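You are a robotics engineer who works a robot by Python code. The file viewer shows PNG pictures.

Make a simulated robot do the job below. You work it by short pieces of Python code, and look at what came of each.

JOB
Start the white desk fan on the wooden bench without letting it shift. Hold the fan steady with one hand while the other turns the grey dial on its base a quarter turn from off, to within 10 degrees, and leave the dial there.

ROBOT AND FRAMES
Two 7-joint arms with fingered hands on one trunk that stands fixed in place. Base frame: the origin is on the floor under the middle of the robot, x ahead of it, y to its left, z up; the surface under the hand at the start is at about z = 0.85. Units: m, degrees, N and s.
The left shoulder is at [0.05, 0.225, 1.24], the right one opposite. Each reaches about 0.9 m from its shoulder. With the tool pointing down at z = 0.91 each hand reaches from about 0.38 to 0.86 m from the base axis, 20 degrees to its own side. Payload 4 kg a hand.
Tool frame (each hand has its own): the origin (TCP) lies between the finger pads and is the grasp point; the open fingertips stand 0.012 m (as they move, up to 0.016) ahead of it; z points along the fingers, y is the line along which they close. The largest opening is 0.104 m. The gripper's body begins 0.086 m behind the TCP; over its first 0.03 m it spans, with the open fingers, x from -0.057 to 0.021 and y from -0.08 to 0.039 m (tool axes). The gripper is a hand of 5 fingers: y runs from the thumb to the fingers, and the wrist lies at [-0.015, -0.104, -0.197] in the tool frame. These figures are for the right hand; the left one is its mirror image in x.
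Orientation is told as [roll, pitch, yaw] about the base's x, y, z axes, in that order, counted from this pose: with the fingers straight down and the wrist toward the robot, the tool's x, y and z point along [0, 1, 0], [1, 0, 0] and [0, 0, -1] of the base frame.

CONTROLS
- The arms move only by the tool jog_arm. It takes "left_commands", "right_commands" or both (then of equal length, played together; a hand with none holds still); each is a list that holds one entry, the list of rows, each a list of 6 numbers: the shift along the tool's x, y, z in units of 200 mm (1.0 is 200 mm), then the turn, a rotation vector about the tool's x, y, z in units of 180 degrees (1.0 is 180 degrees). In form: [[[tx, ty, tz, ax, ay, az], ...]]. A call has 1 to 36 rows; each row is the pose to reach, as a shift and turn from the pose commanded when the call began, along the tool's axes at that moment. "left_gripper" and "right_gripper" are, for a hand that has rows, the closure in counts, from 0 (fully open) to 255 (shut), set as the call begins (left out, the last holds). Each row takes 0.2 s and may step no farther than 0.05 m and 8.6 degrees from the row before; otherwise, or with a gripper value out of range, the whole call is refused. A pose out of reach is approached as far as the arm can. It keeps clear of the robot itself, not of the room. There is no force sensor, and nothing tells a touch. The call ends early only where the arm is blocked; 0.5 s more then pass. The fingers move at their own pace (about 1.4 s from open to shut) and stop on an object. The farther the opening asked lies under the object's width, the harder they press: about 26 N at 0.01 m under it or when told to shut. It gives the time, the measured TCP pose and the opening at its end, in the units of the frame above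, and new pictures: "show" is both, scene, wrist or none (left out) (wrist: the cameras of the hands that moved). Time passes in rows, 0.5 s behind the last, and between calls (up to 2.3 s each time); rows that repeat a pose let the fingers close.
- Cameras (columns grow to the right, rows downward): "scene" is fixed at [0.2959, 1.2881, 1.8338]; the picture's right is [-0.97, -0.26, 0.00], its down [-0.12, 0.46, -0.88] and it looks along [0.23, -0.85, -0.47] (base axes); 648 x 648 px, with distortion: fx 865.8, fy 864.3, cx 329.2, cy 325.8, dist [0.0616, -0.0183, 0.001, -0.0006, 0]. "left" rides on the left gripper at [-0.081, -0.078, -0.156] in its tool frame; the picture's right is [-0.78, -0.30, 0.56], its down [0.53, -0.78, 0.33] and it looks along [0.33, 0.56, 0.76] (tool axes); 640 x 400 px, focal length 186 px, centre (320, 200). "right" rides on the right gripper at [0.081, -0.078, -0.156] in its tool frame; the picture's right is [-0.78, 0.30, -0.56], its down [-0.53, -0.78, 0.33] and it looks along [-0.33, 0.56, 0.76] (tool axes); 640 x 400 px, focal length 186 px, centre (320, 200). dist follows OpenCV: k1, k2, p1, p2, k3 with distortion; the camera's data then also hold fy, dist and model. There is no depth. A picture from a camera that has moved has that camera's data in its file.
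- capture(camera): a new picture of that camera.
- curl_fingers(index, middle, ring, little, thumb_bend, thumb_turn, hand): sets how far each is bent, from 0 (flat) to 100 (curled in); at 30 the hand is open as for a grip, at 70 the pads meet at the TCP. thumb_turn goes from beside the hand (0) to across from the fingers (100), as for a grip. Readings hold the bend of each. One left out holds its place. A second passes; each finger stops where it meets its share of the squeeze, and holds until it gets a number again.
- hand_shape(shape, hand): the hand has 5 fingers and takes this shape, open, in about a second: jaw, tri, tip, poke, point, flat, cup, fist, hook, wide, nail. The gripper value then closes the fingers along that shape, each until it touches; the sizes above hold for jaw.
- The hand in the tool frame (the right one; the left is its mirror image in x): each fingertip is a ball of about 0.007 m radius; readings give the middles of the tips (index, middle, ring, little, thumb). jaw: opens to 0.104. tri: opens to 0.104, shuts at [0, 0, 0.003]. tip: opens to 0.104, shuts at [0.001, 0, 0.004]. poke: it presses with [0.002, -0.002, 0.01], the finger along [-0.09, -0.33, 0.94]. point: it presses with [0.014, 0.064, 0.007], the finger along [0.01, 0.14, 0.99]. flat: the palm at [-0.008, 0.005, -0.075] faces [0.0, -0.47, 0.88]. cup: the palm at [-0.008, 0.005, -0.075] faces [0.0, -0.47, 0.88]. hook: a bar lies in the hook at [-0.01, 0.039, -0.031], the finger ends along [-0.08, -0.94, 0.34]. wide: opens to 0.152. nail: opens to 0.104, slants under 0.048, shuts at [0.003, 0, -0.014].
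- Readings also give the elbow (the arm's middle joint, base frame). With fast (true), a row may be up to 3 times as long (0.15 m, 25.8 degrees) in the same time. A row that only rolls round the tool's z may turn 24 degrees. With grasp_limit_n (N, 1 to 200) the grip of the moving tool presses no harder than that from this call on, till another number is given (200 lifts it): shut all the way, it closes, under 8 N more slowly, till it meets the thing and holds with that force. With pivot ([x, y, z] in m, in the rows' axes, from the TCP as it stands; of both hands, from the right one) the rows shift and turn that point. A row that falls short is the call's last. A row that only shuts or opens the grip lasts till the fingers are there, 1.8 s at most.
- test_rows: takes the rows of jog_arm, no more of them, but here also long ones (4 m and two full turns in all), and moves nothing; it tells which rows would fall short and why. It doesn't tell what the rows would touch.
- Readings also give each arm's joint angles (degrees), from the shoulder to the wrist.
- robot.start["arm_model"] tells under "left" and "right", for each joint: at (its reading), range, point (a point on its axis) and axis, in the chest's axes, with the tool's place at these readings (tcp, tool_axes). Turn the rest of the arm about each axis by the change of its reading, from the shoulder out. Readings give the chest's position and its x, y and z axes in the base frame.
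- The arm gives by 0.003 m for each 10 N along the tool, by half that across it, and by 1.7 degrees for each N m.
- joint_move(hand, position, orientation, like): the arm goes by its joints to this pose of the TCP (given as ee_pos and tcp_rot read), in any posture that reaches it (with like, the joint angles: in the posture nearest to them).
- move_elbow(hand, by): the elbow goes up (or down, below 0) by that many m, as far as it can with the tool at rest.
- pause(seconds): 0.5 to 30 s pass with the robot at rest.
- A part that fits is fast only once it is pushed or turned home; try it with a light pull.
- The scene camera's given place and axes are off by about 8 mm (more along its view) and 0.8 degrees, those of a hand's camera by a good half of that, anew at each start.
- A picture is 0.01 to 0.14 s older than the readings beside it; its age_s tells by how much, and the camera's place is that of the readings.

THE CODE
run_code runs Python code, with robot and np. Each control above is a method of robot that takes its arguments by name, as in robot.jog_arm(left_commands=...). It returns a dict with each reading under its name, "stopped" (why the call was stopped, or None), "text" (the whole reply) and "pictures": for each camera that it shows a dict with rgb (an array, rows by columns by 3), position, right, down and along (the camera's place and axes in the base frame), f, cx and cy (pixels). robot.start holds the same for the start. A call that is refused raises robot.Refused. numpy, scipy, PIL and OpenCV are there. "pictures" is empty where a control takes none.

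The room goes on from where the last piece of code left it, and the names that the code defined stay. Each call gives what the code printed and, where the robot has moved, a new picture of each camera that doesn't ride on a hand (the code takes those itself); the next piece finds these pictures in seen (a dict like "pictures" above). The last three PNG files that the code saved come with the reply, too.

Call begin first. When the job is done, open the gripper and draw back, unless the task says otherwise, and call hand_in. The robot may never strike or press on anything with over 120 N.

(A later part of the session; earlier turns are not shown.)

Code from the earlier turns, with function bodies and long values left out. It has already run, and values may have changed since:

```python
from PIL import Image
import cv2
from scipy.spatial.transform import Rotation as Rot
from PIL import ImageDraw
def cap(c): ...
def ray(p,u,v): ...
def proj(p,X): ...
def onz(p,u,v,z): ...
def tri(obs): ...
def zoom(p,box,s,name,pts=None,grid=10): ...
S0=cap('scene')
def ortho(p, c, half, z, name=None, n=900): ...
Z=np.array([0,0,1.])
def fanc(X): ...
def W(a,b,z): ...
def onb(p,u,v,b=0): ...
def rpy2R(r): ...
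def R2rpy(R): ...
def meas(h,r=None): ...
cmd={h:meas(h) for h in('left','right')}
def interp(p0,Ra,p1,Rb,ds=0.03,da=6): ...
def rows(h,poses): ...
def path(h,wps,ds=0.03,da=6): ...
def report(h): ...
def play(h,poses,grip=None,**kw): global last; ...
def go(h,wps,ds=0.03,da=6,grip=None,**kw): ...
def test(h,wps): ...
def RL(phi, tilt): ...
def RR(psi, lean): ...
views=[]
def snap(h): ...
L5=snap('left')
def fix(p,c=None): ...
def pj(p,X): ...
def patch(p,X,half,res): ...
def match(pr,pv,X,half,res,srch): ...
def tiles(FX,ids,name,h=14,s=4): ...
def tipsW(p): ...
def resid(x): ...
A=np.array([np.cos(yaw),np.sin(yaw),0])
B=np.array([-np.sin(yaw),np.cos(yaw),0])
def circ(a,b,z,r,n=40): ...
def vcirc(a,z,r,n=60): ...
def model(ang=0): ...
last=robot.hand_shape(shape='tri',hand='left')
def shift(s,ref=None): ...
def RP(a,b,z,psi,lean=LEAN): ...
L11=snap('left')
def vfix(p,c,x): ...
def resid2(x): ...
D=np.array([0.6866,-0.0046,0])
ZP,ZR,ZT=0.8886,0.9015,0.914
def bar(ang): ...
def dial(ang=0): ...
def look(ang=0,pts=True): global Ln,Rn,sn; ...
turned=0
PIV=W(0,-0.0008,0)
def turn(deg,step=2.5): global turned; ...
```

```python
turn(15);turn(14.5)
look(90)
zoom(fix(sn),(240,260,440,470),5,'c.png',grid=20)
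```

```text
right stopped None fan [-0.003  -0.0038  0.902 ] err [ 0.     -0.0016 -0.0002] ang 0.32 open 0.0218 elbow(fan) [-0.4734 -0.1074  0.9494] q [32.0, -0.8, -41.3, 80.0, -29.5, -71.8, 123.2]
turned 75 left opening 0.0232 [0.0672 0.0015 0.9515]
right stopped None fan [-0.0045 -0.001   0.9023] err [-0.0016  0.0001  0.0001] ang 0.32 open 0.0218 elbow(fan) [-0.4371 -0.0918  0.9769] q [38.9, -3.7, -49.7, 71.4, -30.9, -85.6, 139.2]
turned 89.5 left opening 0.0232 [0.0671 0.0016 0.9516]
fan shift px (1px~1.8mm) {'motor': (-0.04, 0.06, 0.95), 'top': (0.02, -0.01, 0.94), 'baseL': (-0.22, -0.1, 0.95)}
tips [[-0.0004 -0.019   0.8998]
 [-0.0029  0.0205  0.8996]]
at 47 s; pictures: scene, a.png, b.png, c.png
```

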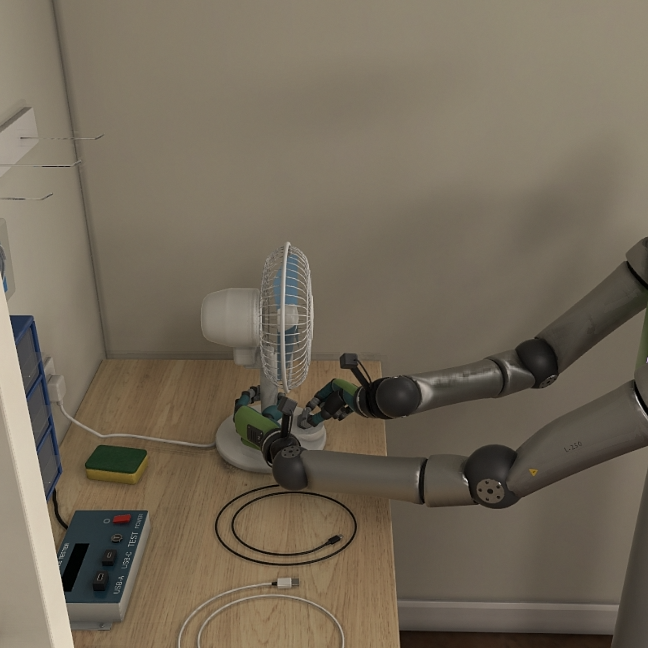

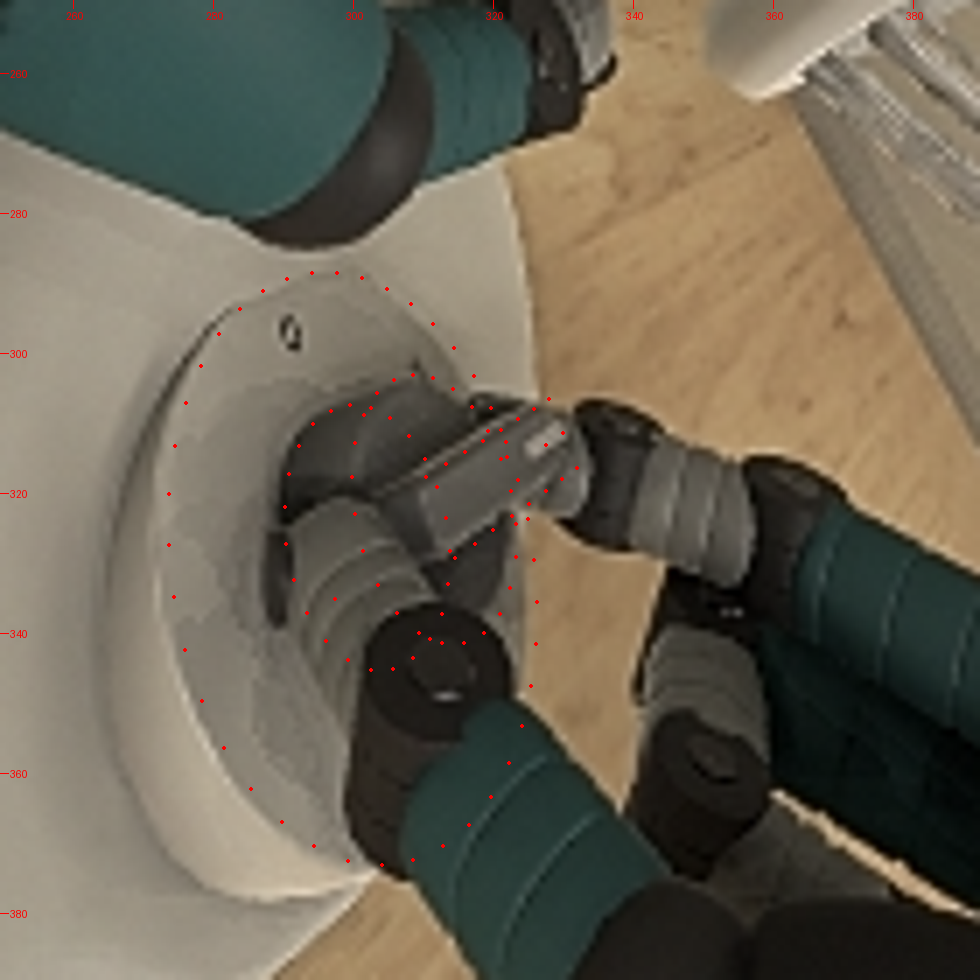

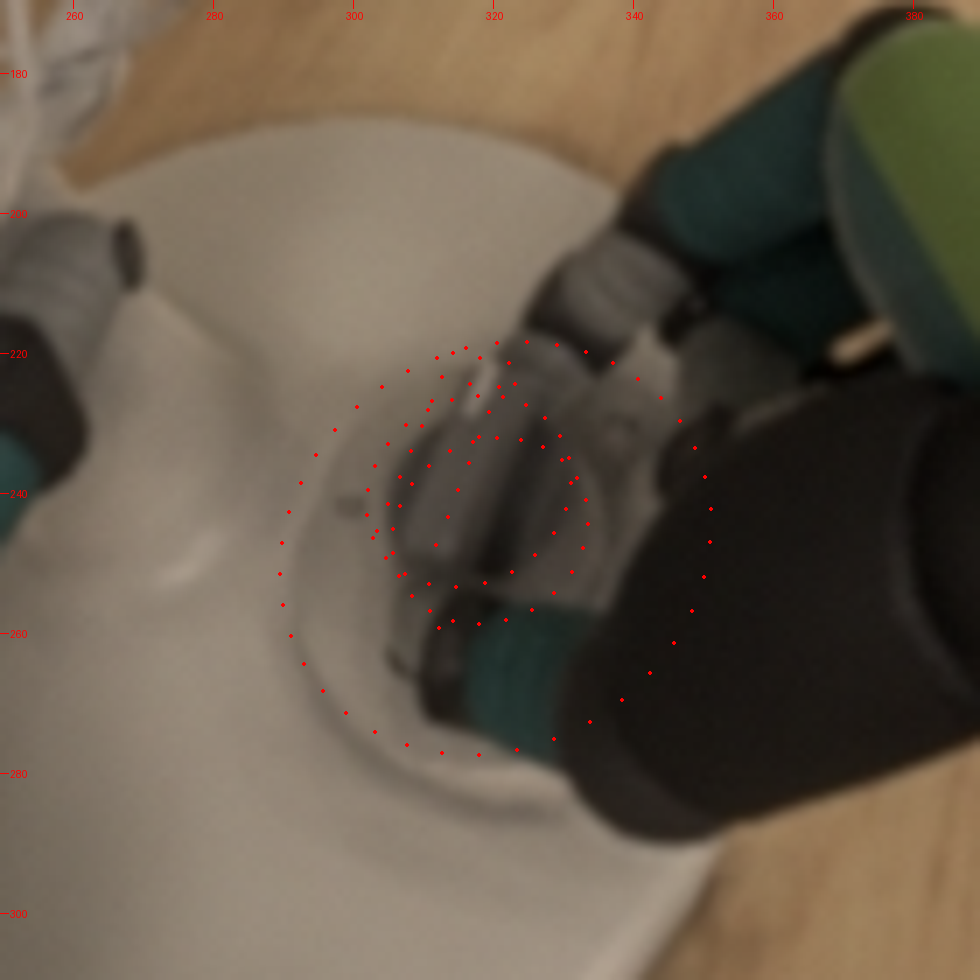

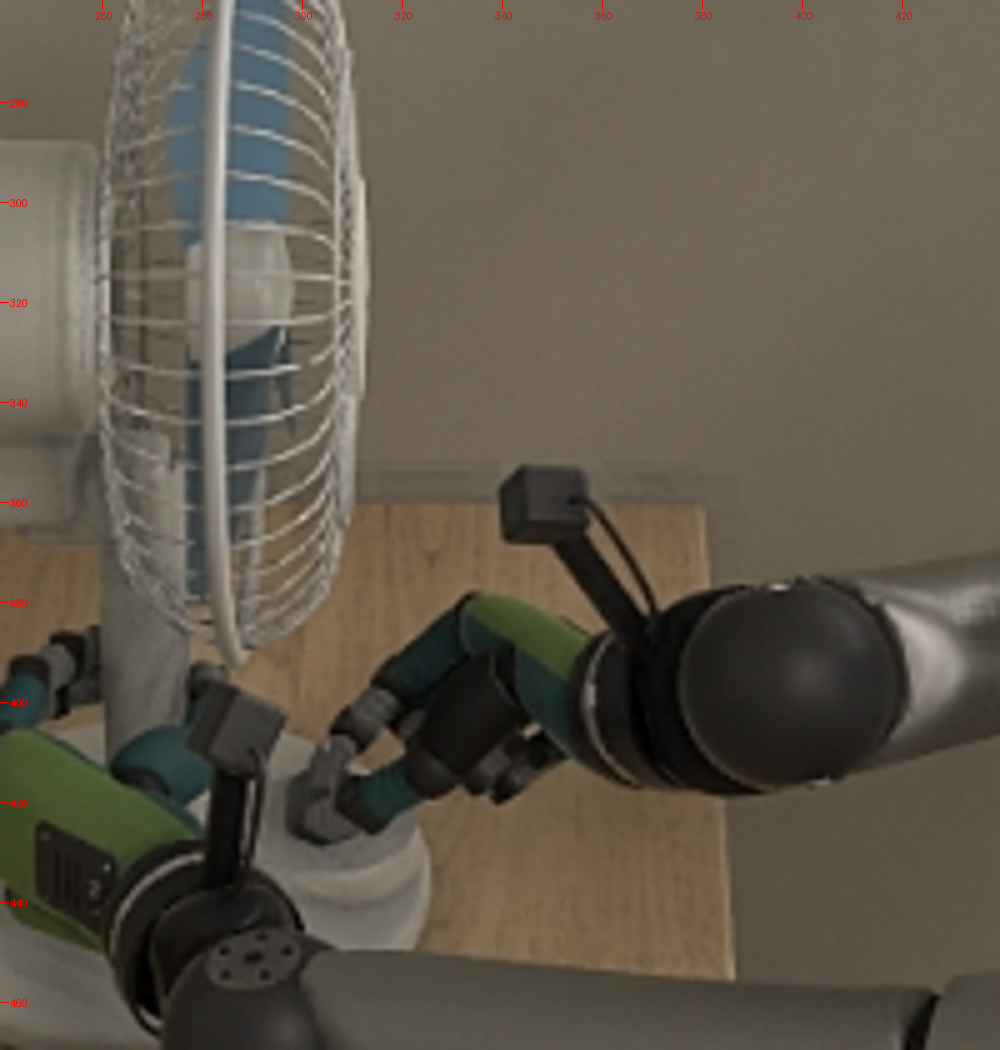

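```python
play('right',[cmd['right']]*4,grip=145)
p,Rm=cmd['right']
go('right',[(p-0.02*A+0.008*Z,Rm),(p-0.06*A+0.025*Z,Rm)],ds=0.008)
look(90)
def pair(p0,p1,z,name):
    a=ortho(fix(p0),D,0.04,z,n=560);b=ortho(fix(p1),D,0.04,z,n=560)
    o=Image.new('RGB',(1120,560));o.paste(a,(0,0));o.paste(b,(560,0));o.save(name)
pair(L11,Ln,ZT,'c.png')
```

```text
right stopped None fan [-0.0044 -0.001   0.9026] err [-0.0015  0.0001  0.0004] ang 0.44 open 0.0441 elbow(fan) [-0.4371 -0.0918  0.9769] q [38.9, -3.7, -49.6, 71.5, -30.8, -85.7, 139.1]
right stopped None fan [-0.0646 -0.0023  0.9273] err [-0.0014 -0.0012  0.0001] ang 0.42 open 0.0441 elbow(fan) [-0.4574 -0.1306  0.9633] q [36.1, 3.0, -55.0, 88.9, -28.0, -97.2, 138.3]
fan shift px (1px~1.8mm) {'motor': (0.03, 0.0, 0.99), 'top': (0.03, -0.02, 0.97), 'baseL': (-0.22, -0.11, 0.95)}
tips [[-0.0608 -0.0306  0.9241]
 [-0.0636  0.0288  0.9252]]
at 53 s; pictures: scene, a.png, b.png, c.png
```

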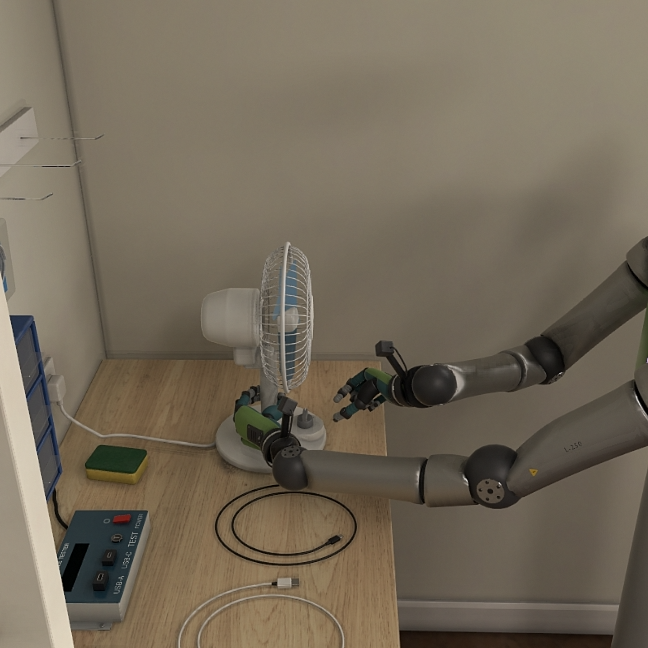

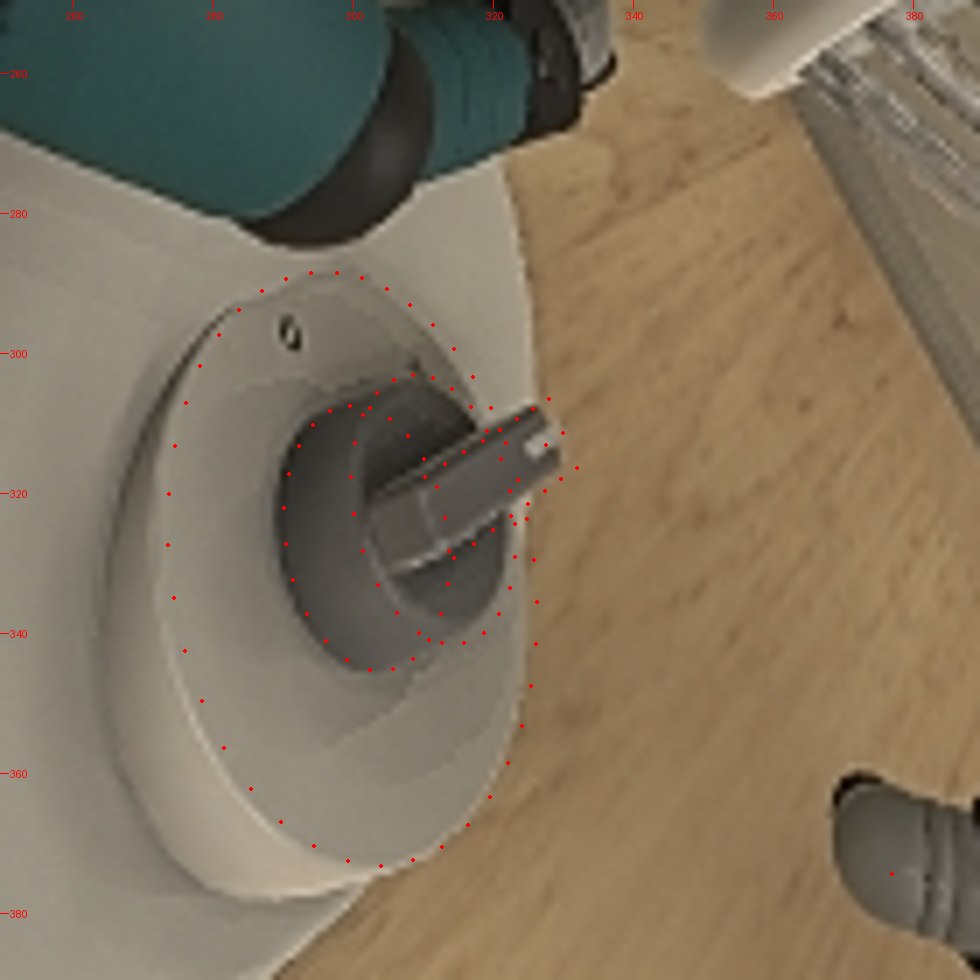

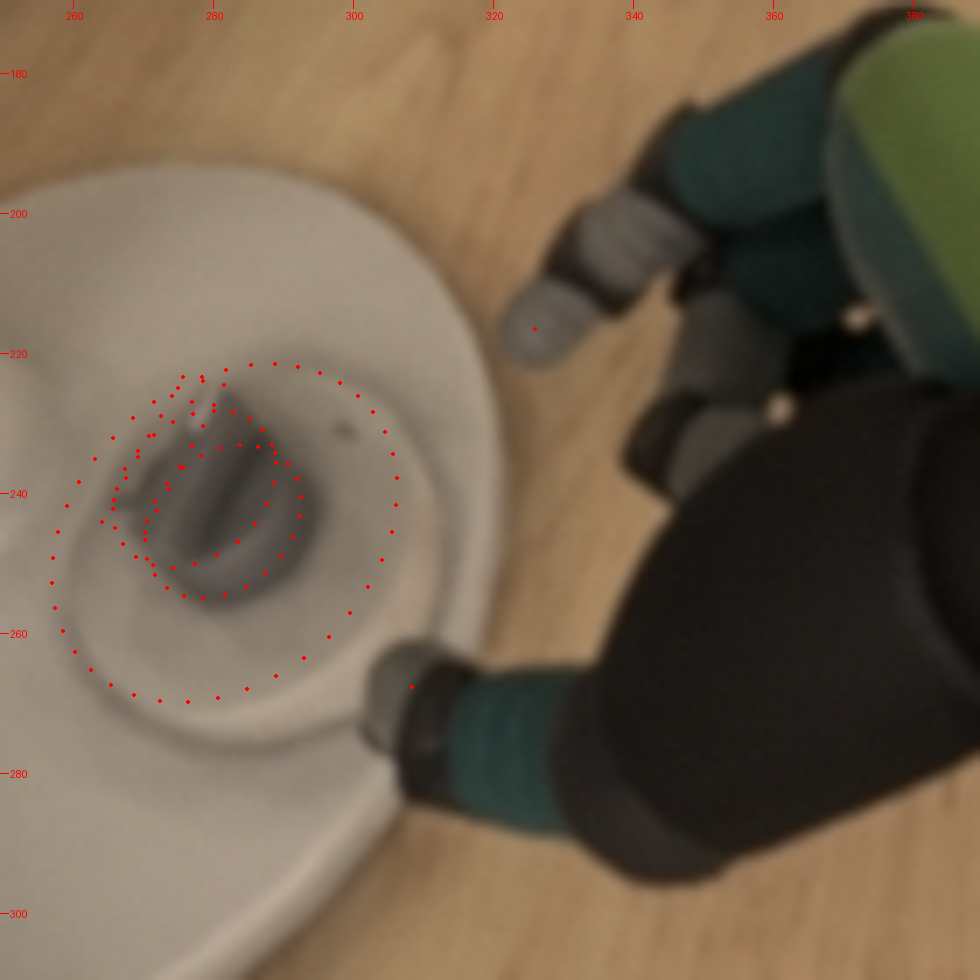

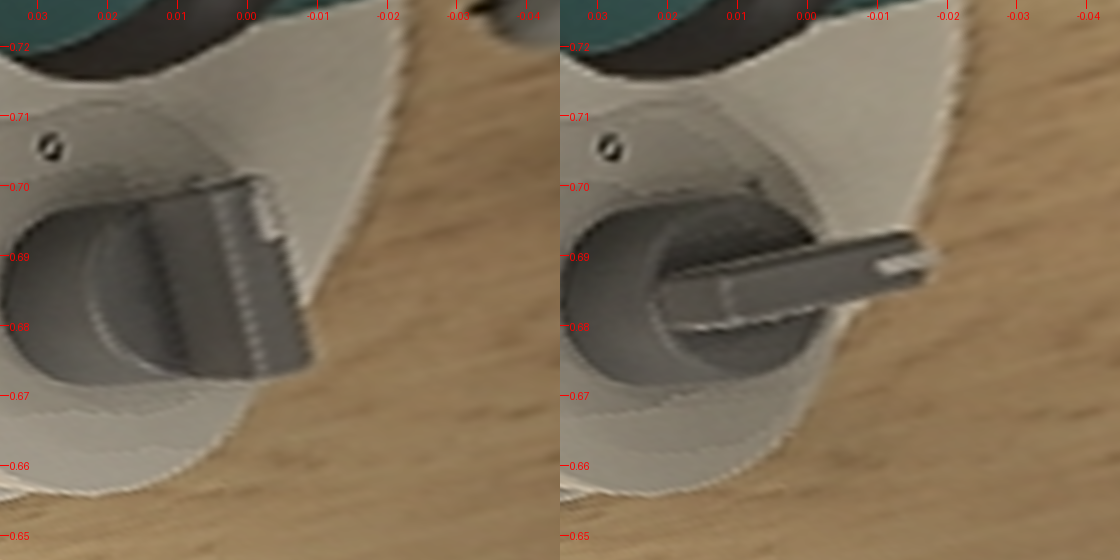

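```python
play('left',[cmd['left']]*5,grip=70)
shift(snap('scene'))
p,Rm=cmd['left']
go('left',[(p-0.10*Rm[:,2],Rm)],ds=0.012)
go('left',[(W(0.03,0.17,0.97),RL(3,15)),(W(-0.06,0.22,1.02),RL(0,35))],ds=0.02,da=5)
go('right',[RP(-0.11,-0.03,0.96,30),RP(-0.13,-0.05,0.99,55)],ds=0.015,da=4)
s=snap('scene');shift(s)
Rn=snap('right');Ln=snap('left')
Image.fromarray(Ln['rgb']).resize((1280,800),Image.BICUBIC).save('a.png')
Image.fromarray(Rn['rgb']).resize((1280,800),Image.BICUBIC).save('b.png')
```

```text
left stopped None fan [0.0671 0.0019 0.9518] err [-0.0003 -0.0009  0.0018] ang 0.22 open 0.0767 elbow(fan) [-0.3142  0.3017  1.0136] q [46.7, 0.9, -8.6, 35.6, 100.3, -46.7, -10.6]
fan shift px (1px~1.8mm) {'motor': (0.03, 0.01, 0.99), 'top': (0.03, -0.02, 0.97), 'baseL': (-0.24, -0.1, 0.96)}
left stopped None fan [0.0864 0.1007 0.9571] err [0.0015 0.     0.0001] ang 0.22 open 0.0767 elbow(fan) [-0.3034  0.358   1.0203] q [46.9, 9.9, -7.9, 35.6, 104.5, -54.4, -9.9]
left stopped None fan [-0.0599  0.2204  1.0207] err [0.     0.0004 0.0007] ang 0.36 open 0.0767 elbow(fan) [-0.4219  0.5657  1.0063] q [20.5, 43.7, -15.0, 108.6, 62.4, -50.0, 54.8]
right stopped stopped in row 12 (right hand): the arm was blocked; the commanded pose is now the measured one fan [-0.122  -0.0345  0.9733] err [ 0.0048  0.0198 -0.0191] ang 15.20 open 0.0439 elbow(fan) [-0.5303 -0.2863  0.9878] q [32.7, 31.0, -49.8, 117.1, 1.4, -72.4, 115.7]
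time_s: 63.2
left_ee_pos: [0.5826, 0.1994, 1.0207]
left_tcp_rot: [-55.4, -0.3, 11.7]
left_opening: 0.0767
left_shape: tri
left_bend: [41.0, 41.0, 95.0, 96.0, 41.0, 99.0]
left_fingertips: [[-0.0083, 0.0445, 0.0044], [0.0094, 0.0449, 0.0038], [0.0249, -0.0069, -0.0557], [0.0355, -0.0085, -0.0615], [-0.0002, -0.0456, 0.0029]]
left_joint angles: [20.6, 43.6, -15.1, 108.4, 62.6, -50.0, 54.6]
left_elbow: [0.1579, 0.4629, 1.0063]
right_ee_pos: [0.5742, -0.0633, 0.9733]
right_tcp_rot: [50.0, 0.2, -38.4]
right_opening: 0.0439
right_shape: tip
right_bend: [52.0, 93.0, 95.0, 96.0, 53.0, 100.0]
right_fingertips: [[-0.0009, 0.0284, 0.004], [-0.0081, -0.0039, -0.0473], [-0.025, -0.0067, -0.0551], [-0.0352, -0.008, -0.0622], [0.0, -0.031, 0.0033]]
right_joint angles: [32.7, 31.0, -49.8, 117.1, 1.4, -72.4, 115.7]
right_elbow: [0.2261, -0.3933, 0.9878]
right joints allow a turn about the tool's z of: [90.0, -350.0]
chest position: [0.0006, 0.0001, 1.2395]
chest axes: [[1.0, 0.0, 0.0004], [0.0, 1.0, -0.0011], [-0.0004, 0.0011, 1.0]]
stopped in row 12 (right hand): the arm was blocked; the commanded pose is now the measured one
fan shift px (1px~1.8mm) {'motor': (0.02, -0.01, 0.99), 'top': (0.03, -0.01, 0.95), 'baseL': (-0.01, -0.1, 0.99)}
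at 63 s; pictures: scene, a.png, b.png
```

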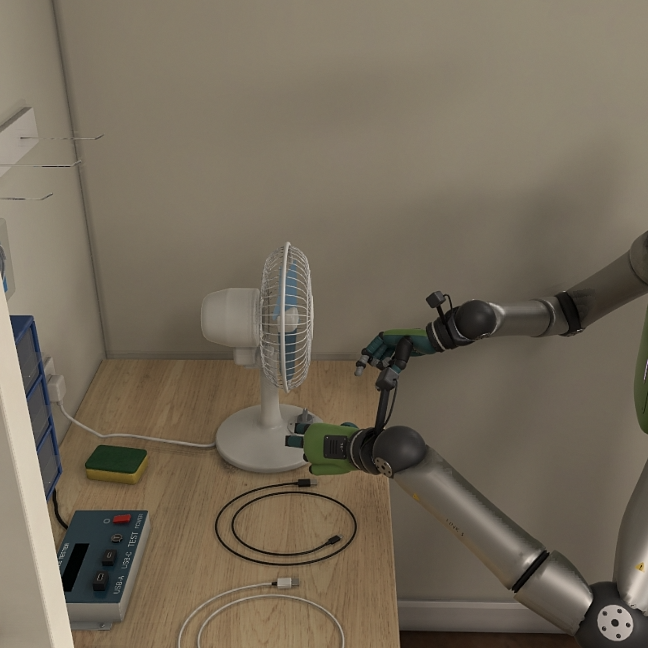

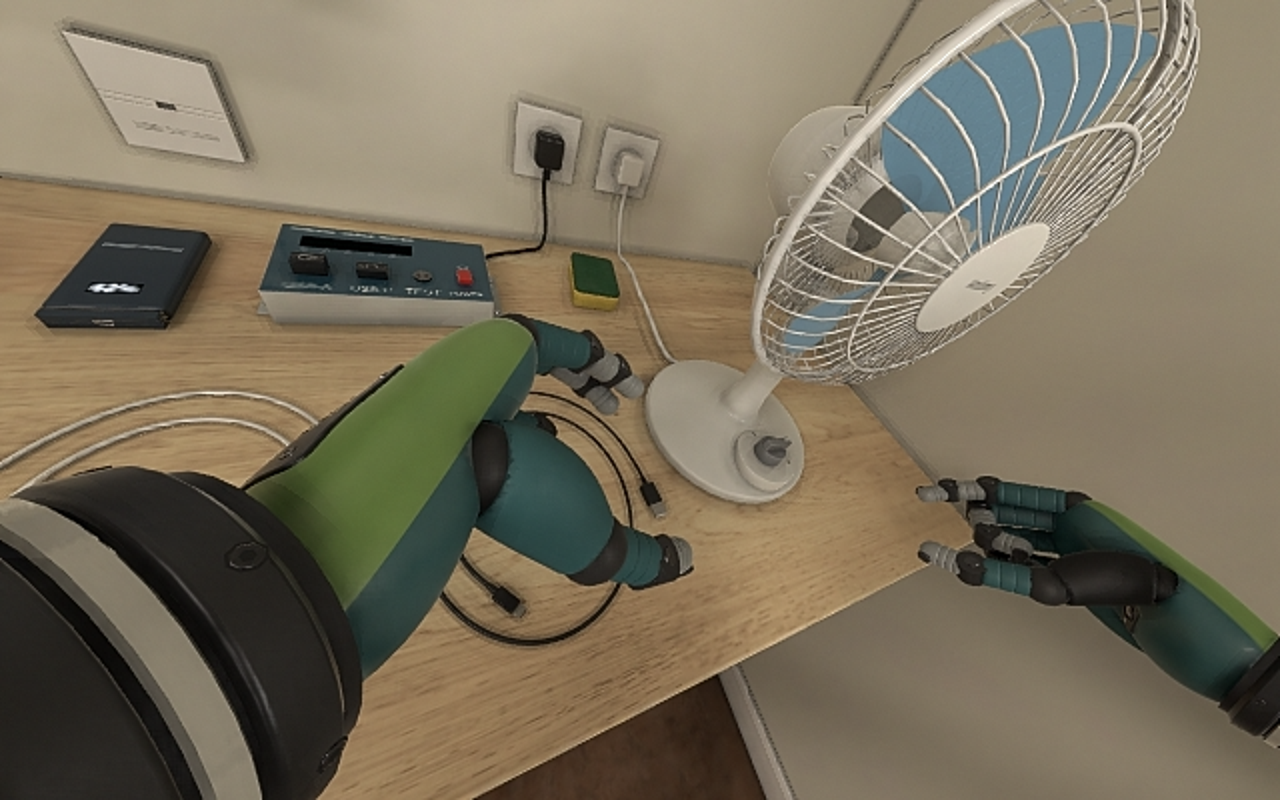

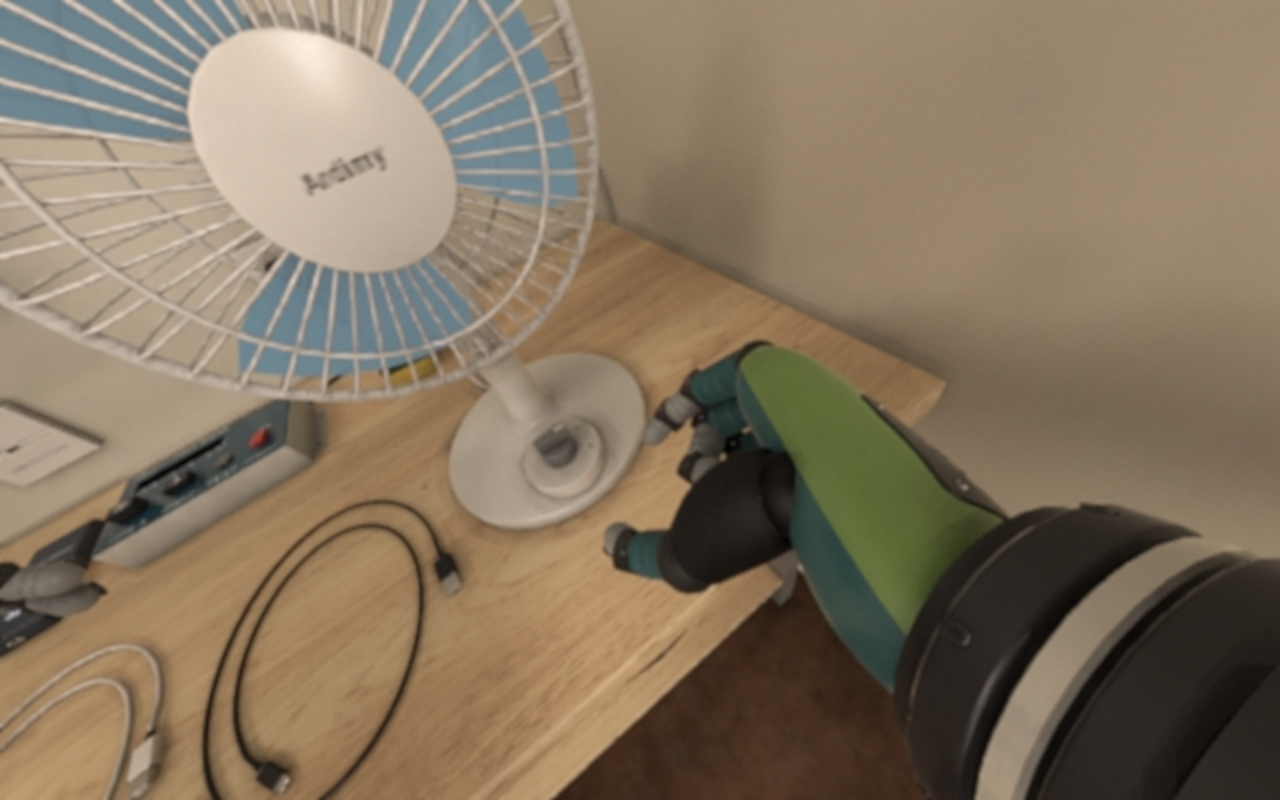

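```python
go('right',[RP(-0.11,-0.015,0.96,25)],ds=0.008,da=3)
print(last['chest position'],last['chest axes'])
last=robot.move_elbow(hand='right',by=-0.03);report('right');print(last['right_elbow'])
s=snap('scene');shift(s)
```

```text
right stopped None fan [-0.111  -0.0178  0.9611] err [ 0.0013 -0.0004 -0.0013] ang 0.41 open 0.0439 elbow(fan) [-0.5061 -0.2228  0.9608] q [31.5, 19.4, -52.1, 112.3, -14.1, -86.4, 123.4]
[0.0005, -0.0013, 1.2407] [[1.0, 0.0, 0.0], [0.0, 1.0, 0.0001], [0.0, -0.0001, 1.0]]
right stopped None fan [-0.1109 -0.0176  0.9614] err [ 0.0013 -0.0002 -0.001 ] ang 0.54 open 0.0439 elbow(fan) [-0.524  -0.1906  0.9357] q [25.5, 14.3, -44.6, 112.4, -18.2, -84.0, 115.4]
[0.2126, -0.2983, 0.9357]
fan shift px (1px~1.8mm) {'motor': (0.03, 0.0, 0.99), 'top': (0.03, -0.02, 0.97), 'baseL': (-0.01, -0.1, 0.98)}
at 65 s; pictures: scene
```

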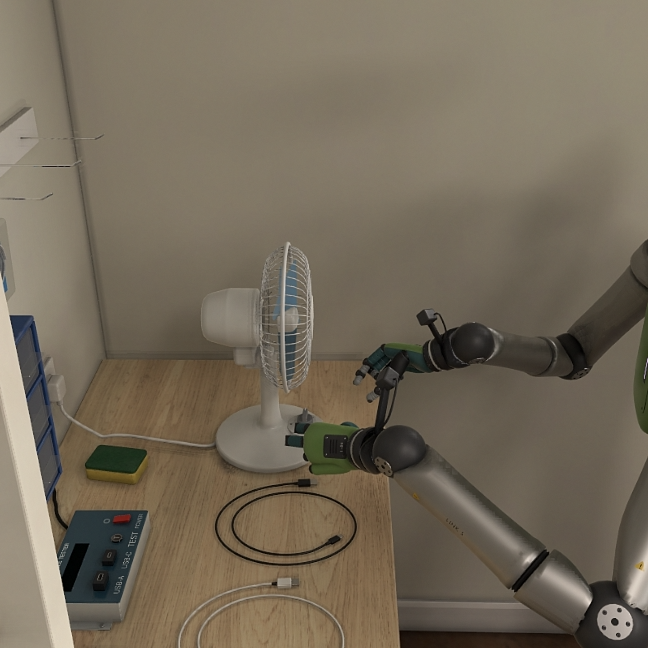

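```python
last=robot.move_elbow(hand='right',by=-0.025);report('right')
ps=path('right',[RP(-0.15,-0.005,0.985,27)],ds=0.012,da=3)
for q in ps:
    if not play('right',[q]) or fanc(last['right_elbow'])[1]<-0.215: print('halt');break
play('right',[cmd['right']]*3,grip=0,grasp_limit_n=200)
play('left',[cmd['left']]*3,grip=0,grasp_limit_n=200)
out=Image.new('RGB',(1280,800))
for i,t in enumerate((0.5,0.6,0.7,1.3)):
    last=robot.pause(seconds=t);p=snap('right')
    out.paste(Image.fromarray(p['rgb']),(640*(i%2),400*(i//2)))
out.save('a.png')
Ln=snap('left');s=snap('scene');shift(s)
a=ortho(fix(L5),D,0.04,ZT,n=560);b=ortho(fix(Ln),D,0.04,ZT,n=560)
o=Image.new('RGB',(1120,560));o.paste(a,(0,0));o.paste(b,(560,0));o.save('b.png')
Image.blend(Image.fromarray(S0['rgb']),Image.fromarray(s['rgb']),0.5).crop((0,220,420,648)).resize((1050,1070),Image.BICUBIC).save('c.png')
```

```text
right stopped None fan [-0.1109 -0.0177  0.9613] err [ 0.0014 -0.0003 -0.0011] ang 0.33 open 0.0439 elbow(fan) [-0.5498 -0.1305  0.9115] q [18.0, 5.3, -34.9, 112.3, -24.3, -79.6, 103.9]
right stopped None fan [-0.1189 -0.0154  0.9663] err [ 0.0013 -0.     -0.0011] ang 0.46 open 0.0439 elbow(fan) [-0.5537 -0.1351  0.9121] q [18.3, 6.4, -36.3, 114.1, -24.1, -81.6, 104.9]
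right stopped None fan [-0.1264 -0.0137  0.9723] err [ 0.0018 -0.0002 -0.0001] ang 0.37 open 0.0439 elbow(fan) [-0.5521 -0.148   0.9164] q [18.9, 8.2, -37.9, 115.9, -23.0, -83.3, 106.3]
right stopped None fan [-0.1342 -0.0116  0.9774] err [ 0.0019 -0.0001  0.    ] ang 0.32 open 0.0439 elbow(fan) [-0.551  -0.1558  0.9188] q [19.5, 9.6, -39.2, 117.9, -22.0, -85.0, 107.0]
right stopped None fan [-0.1431 -0.0101  0.9837] err [ 0.0012 -0.0007  0.0013] ang 0.22 open 0.0439 elbow(fan) [-0.5499 -0.1648  0.9191] q [20.2, 11.0, -40.6, 119.6, -21.1, -86.7, 107.9]
right stopped None fan [-0.1508 -0.0064  0.9864] err [ 0.0011  0.001  -0.001 ] ang 0.30 open 0.0439 elbow(fan) [-0.5467 -0.1771  0.9244] q [21.0, 12.6, -42.4, 121.5, -20.3, -88.5, 109.2]
right stopped None fan [-0.1505 -0.0064  0.9865] err [ 0.0014  0.0011 -0.0009] ang 0.30 open 0.0943 elbow(fan) [-0.5467 -0.1771  0.9244] q [21.0, 12.5, -42.4, 121.4, -20.2, -88.5, 109.2]
left stopped None fan [-0.0599  0.2201  1.0208] err [0.0001 0.0001 0.0008] ang 0.44 open 0.097 elbow(fan) [-0.4219  0.5657  1.0063] q [20.6, 43.6, -15.0, 108.4, 62.6, -50.0, 54.6]
fan shift px (1px~1.8mm) {'motor': (0.03, 0.0, 0.99), 'top': (0.03, -0.02, 0.97), 'baseL': (-0.01, -0.09, 0.98)}
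at 84 s; pictures: scene, a.png, b.png, c.png
```

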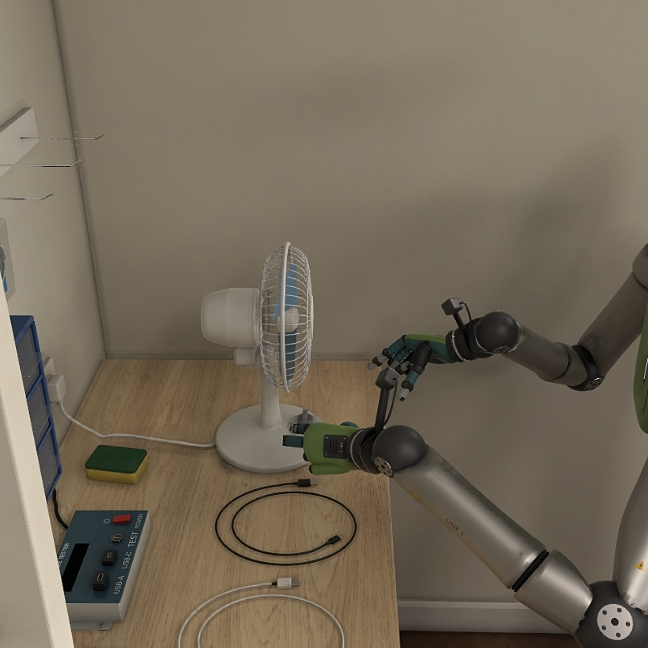

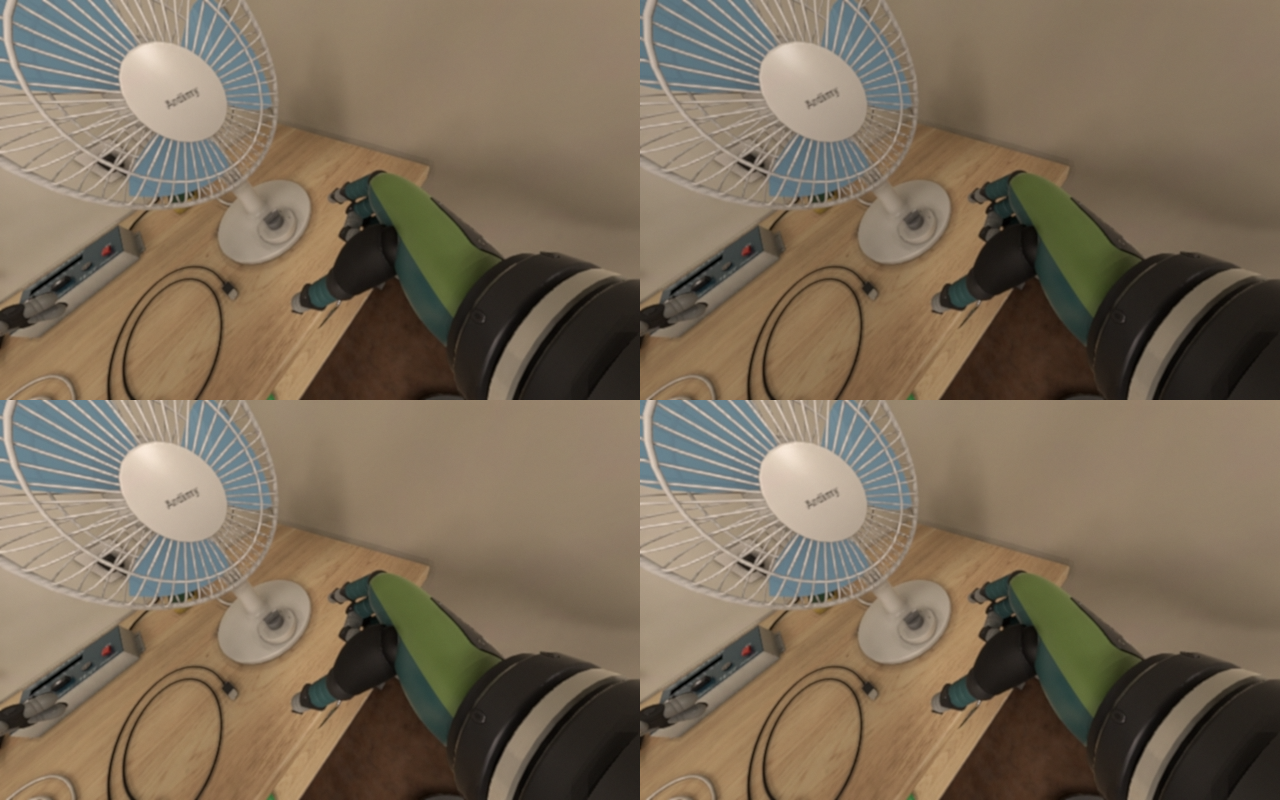

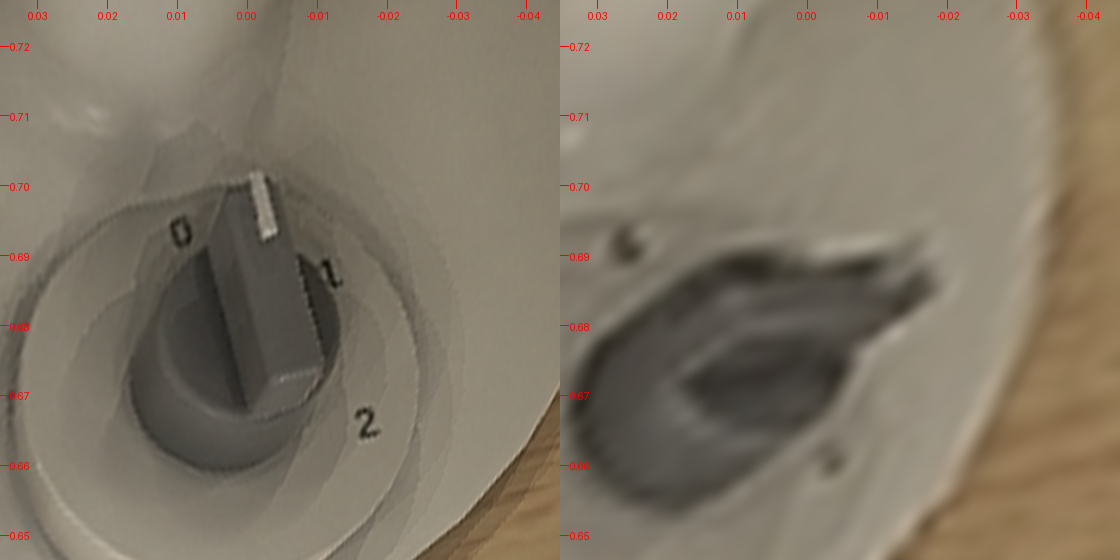

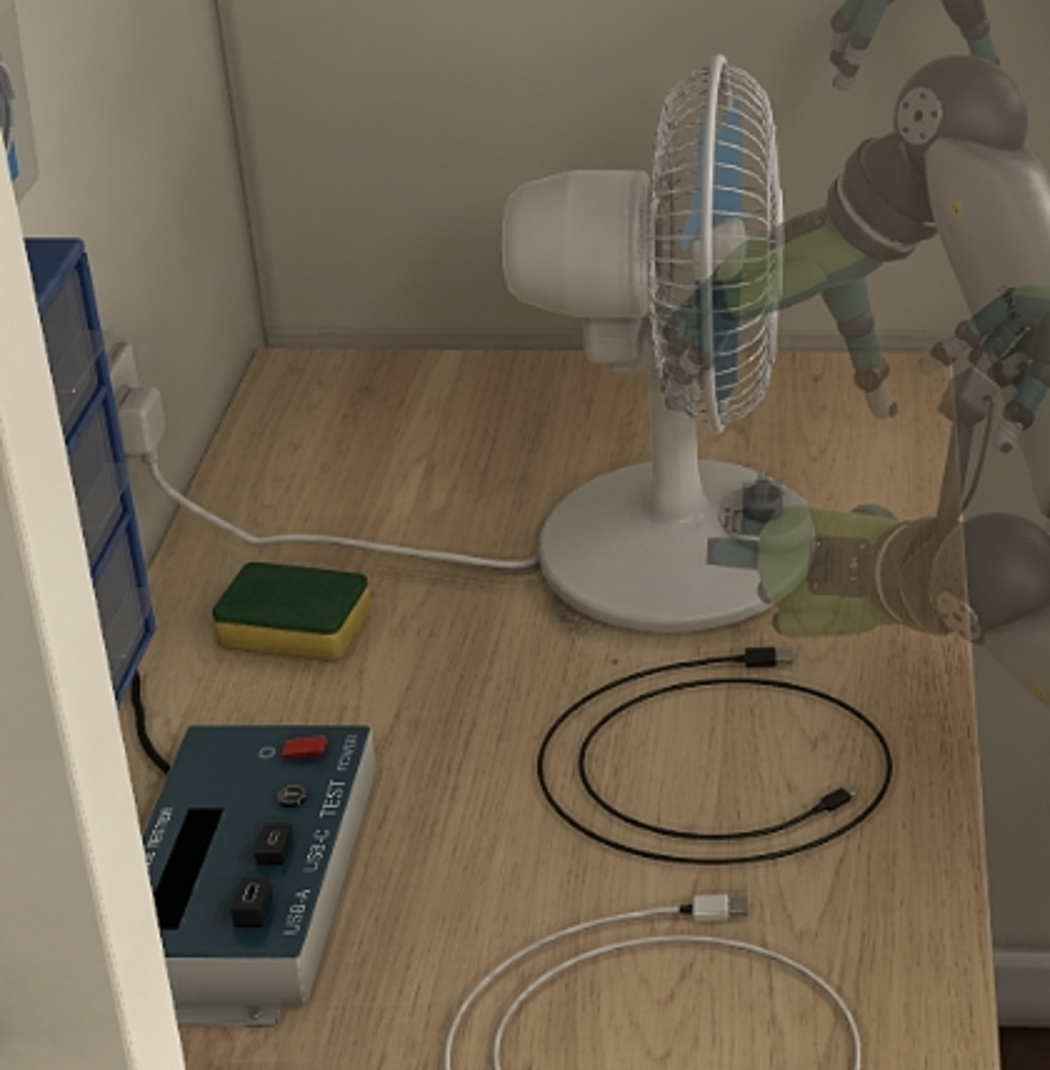

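```python
out=Image.new('RGB',(1200,780))
for i,t in enumerate((0.513,0.527,0.541,0.508,0.566,0.619,0.733,0.552,0.585,0.504,0.677,0.521)):
    last=robot.pause(seconds=t);p=snap('right');print(last['time_s'],p['age_s'])
    out.paste(Image.fromarray(p['rgb']).crop((0,0,300,260)),(300*(i%4),260*(i//4)))
out.save('a.png')
Ss=[v for v in views if v['hand']=='scene']
o=Image.new('RGB',(140*min(10,len(Ss)),320*((len(Ss)+9)//10)))
for i,v in enumerate(Ss): o.paste(Image.fromarray(v['rgb']).crop((250,238,320,398)).resize((140,320),Image.BICUBIC),(140*(i%10),320*(i//10)))
o.save('b.png')
```

```text
87.0 0.049
87.5 0.043
88.1 0.037
88.7 0.031
89.3 0.049
90.0 0.023
90.7 0.031
91.3 0.025
92.0 0.032
92.5 0.05
93.3 0.024
93.8 0.051
at 94 s; pictures: scene, a.png, b.png
```

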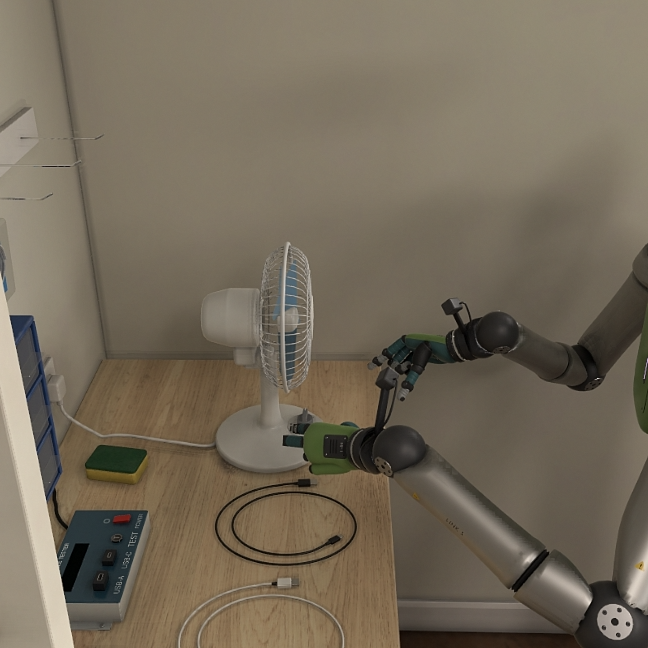

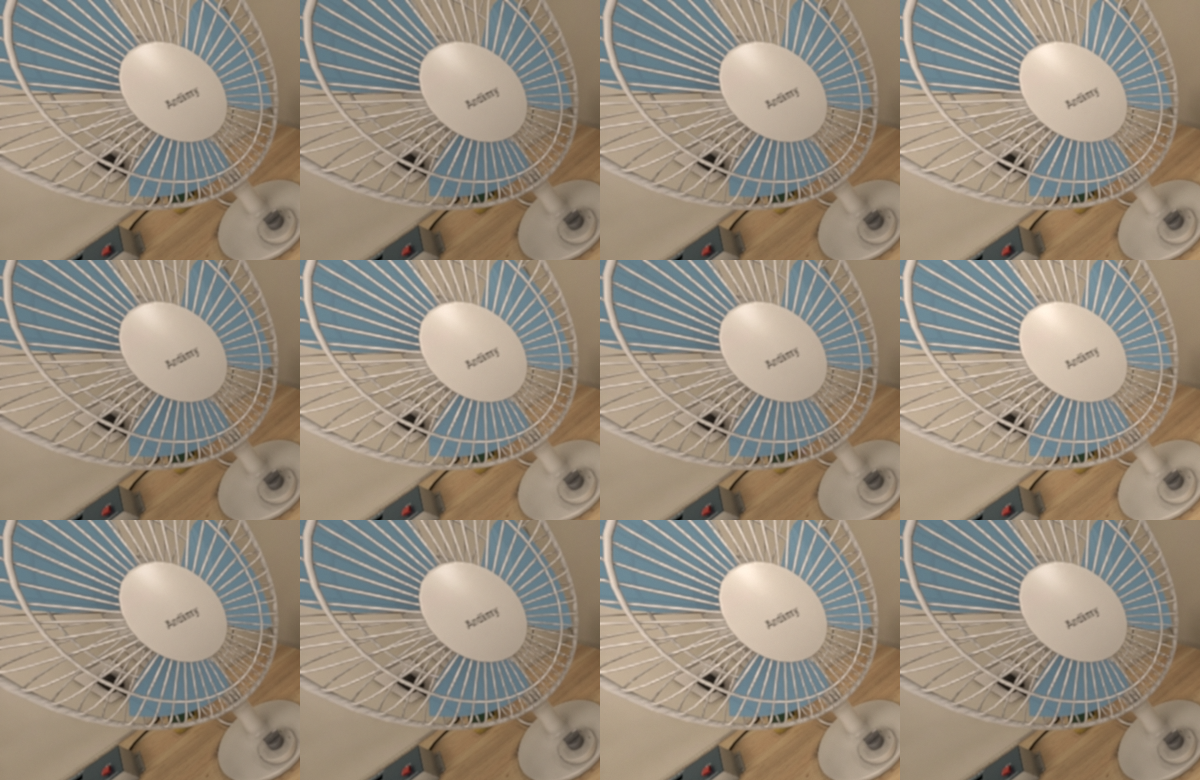

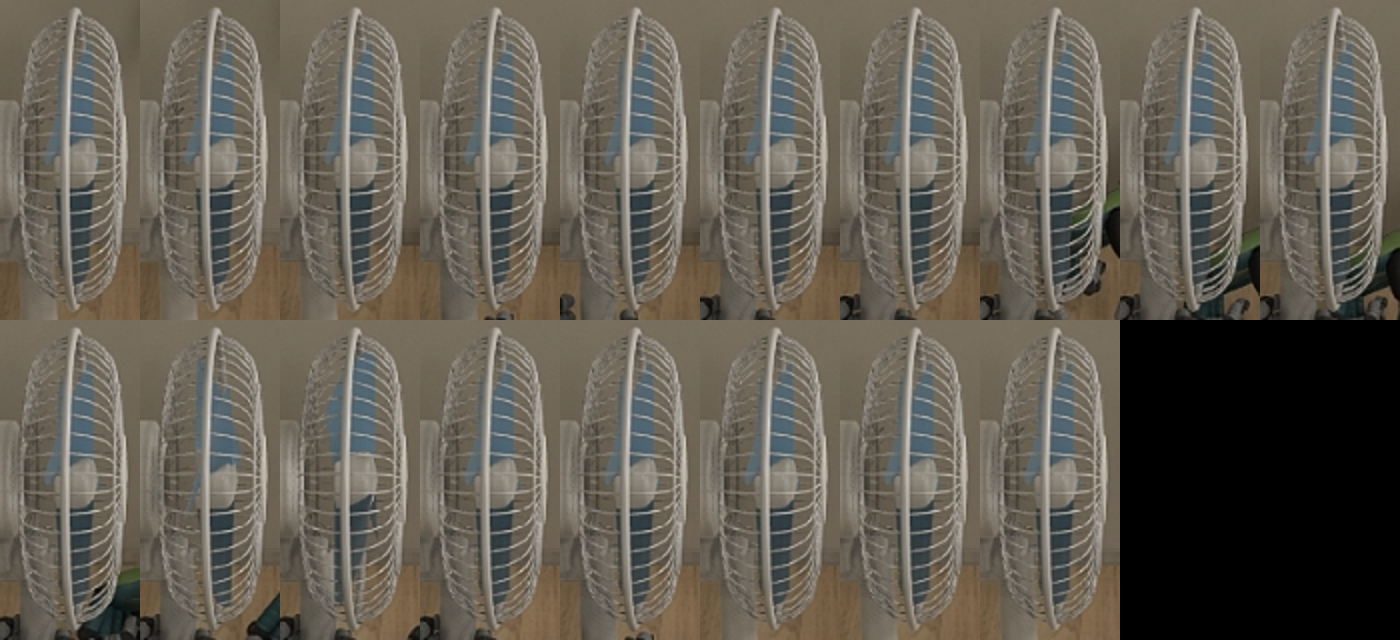

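```python
def front(p,a=0.012,half=0.14,n=200):
    g=np.linspace(half,-half,n);zz,bb=np.meshgrid(g+1.112,g,indexing='ij')
    P_=D+a*A+bb.reshape(-1,1)*B+zz.reshape(-1,1)*Z
    q=fix(p);uv=pj(q,P_);uv[((P_-q['position'])@q['along'])<0.005]=-99
    uv=uv.reshape(n,n,2).astype(np.float32)
    return cv2.remap(p['rgb'],uv[...,0],uv[...,1],cv2.INTER_LINEAR)
RV=[(i,v) for i,v in enumerate(views) if v['hand']=='right']
sel=RV[5:24]+RV[-2:]
o=Image.new('RGB',(200*7,200*3))
for k,(i,v) in enumerate(sel):
    t=Image.fromarray(front(v));ImageDraw.Draw(t).text((2,2),f"{i} age{v['age_s']}",fill='red');o.paste(t,(200*(k%7),200*(k//7)))
o.save('a.png')
LV=[(i,v) for i,v in enumerate(views) if v['hand']=='left'][-10:]
o=Image.new('RGB',(300*5,360*2))
for k,(i,v) in enumerate(LV):
    t=Image.fromarray(v['rgb']).crop((340,0,640,360));ImageDraw.Draw(t).text((2,2),f"{i} age{v['age_s']}",fill='red');o.paste(t,(300*(k%5),360*(k//5)))
o.save('b.png')
o=Image.new('RGB',(280*5,640))
for k,v in enumerate([Ss[1],Ss[11],Ss[12],Ss[13],Ss[-1]]): o.paste(Image.fromarray(v['rgb']).crop((250,238,320,398)).resize((280,640),Image.BICUBIC),(280*k,0))
o.save('c.png')
```

```text
at 94 s; pictures: a.png, b.png, c.png
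```

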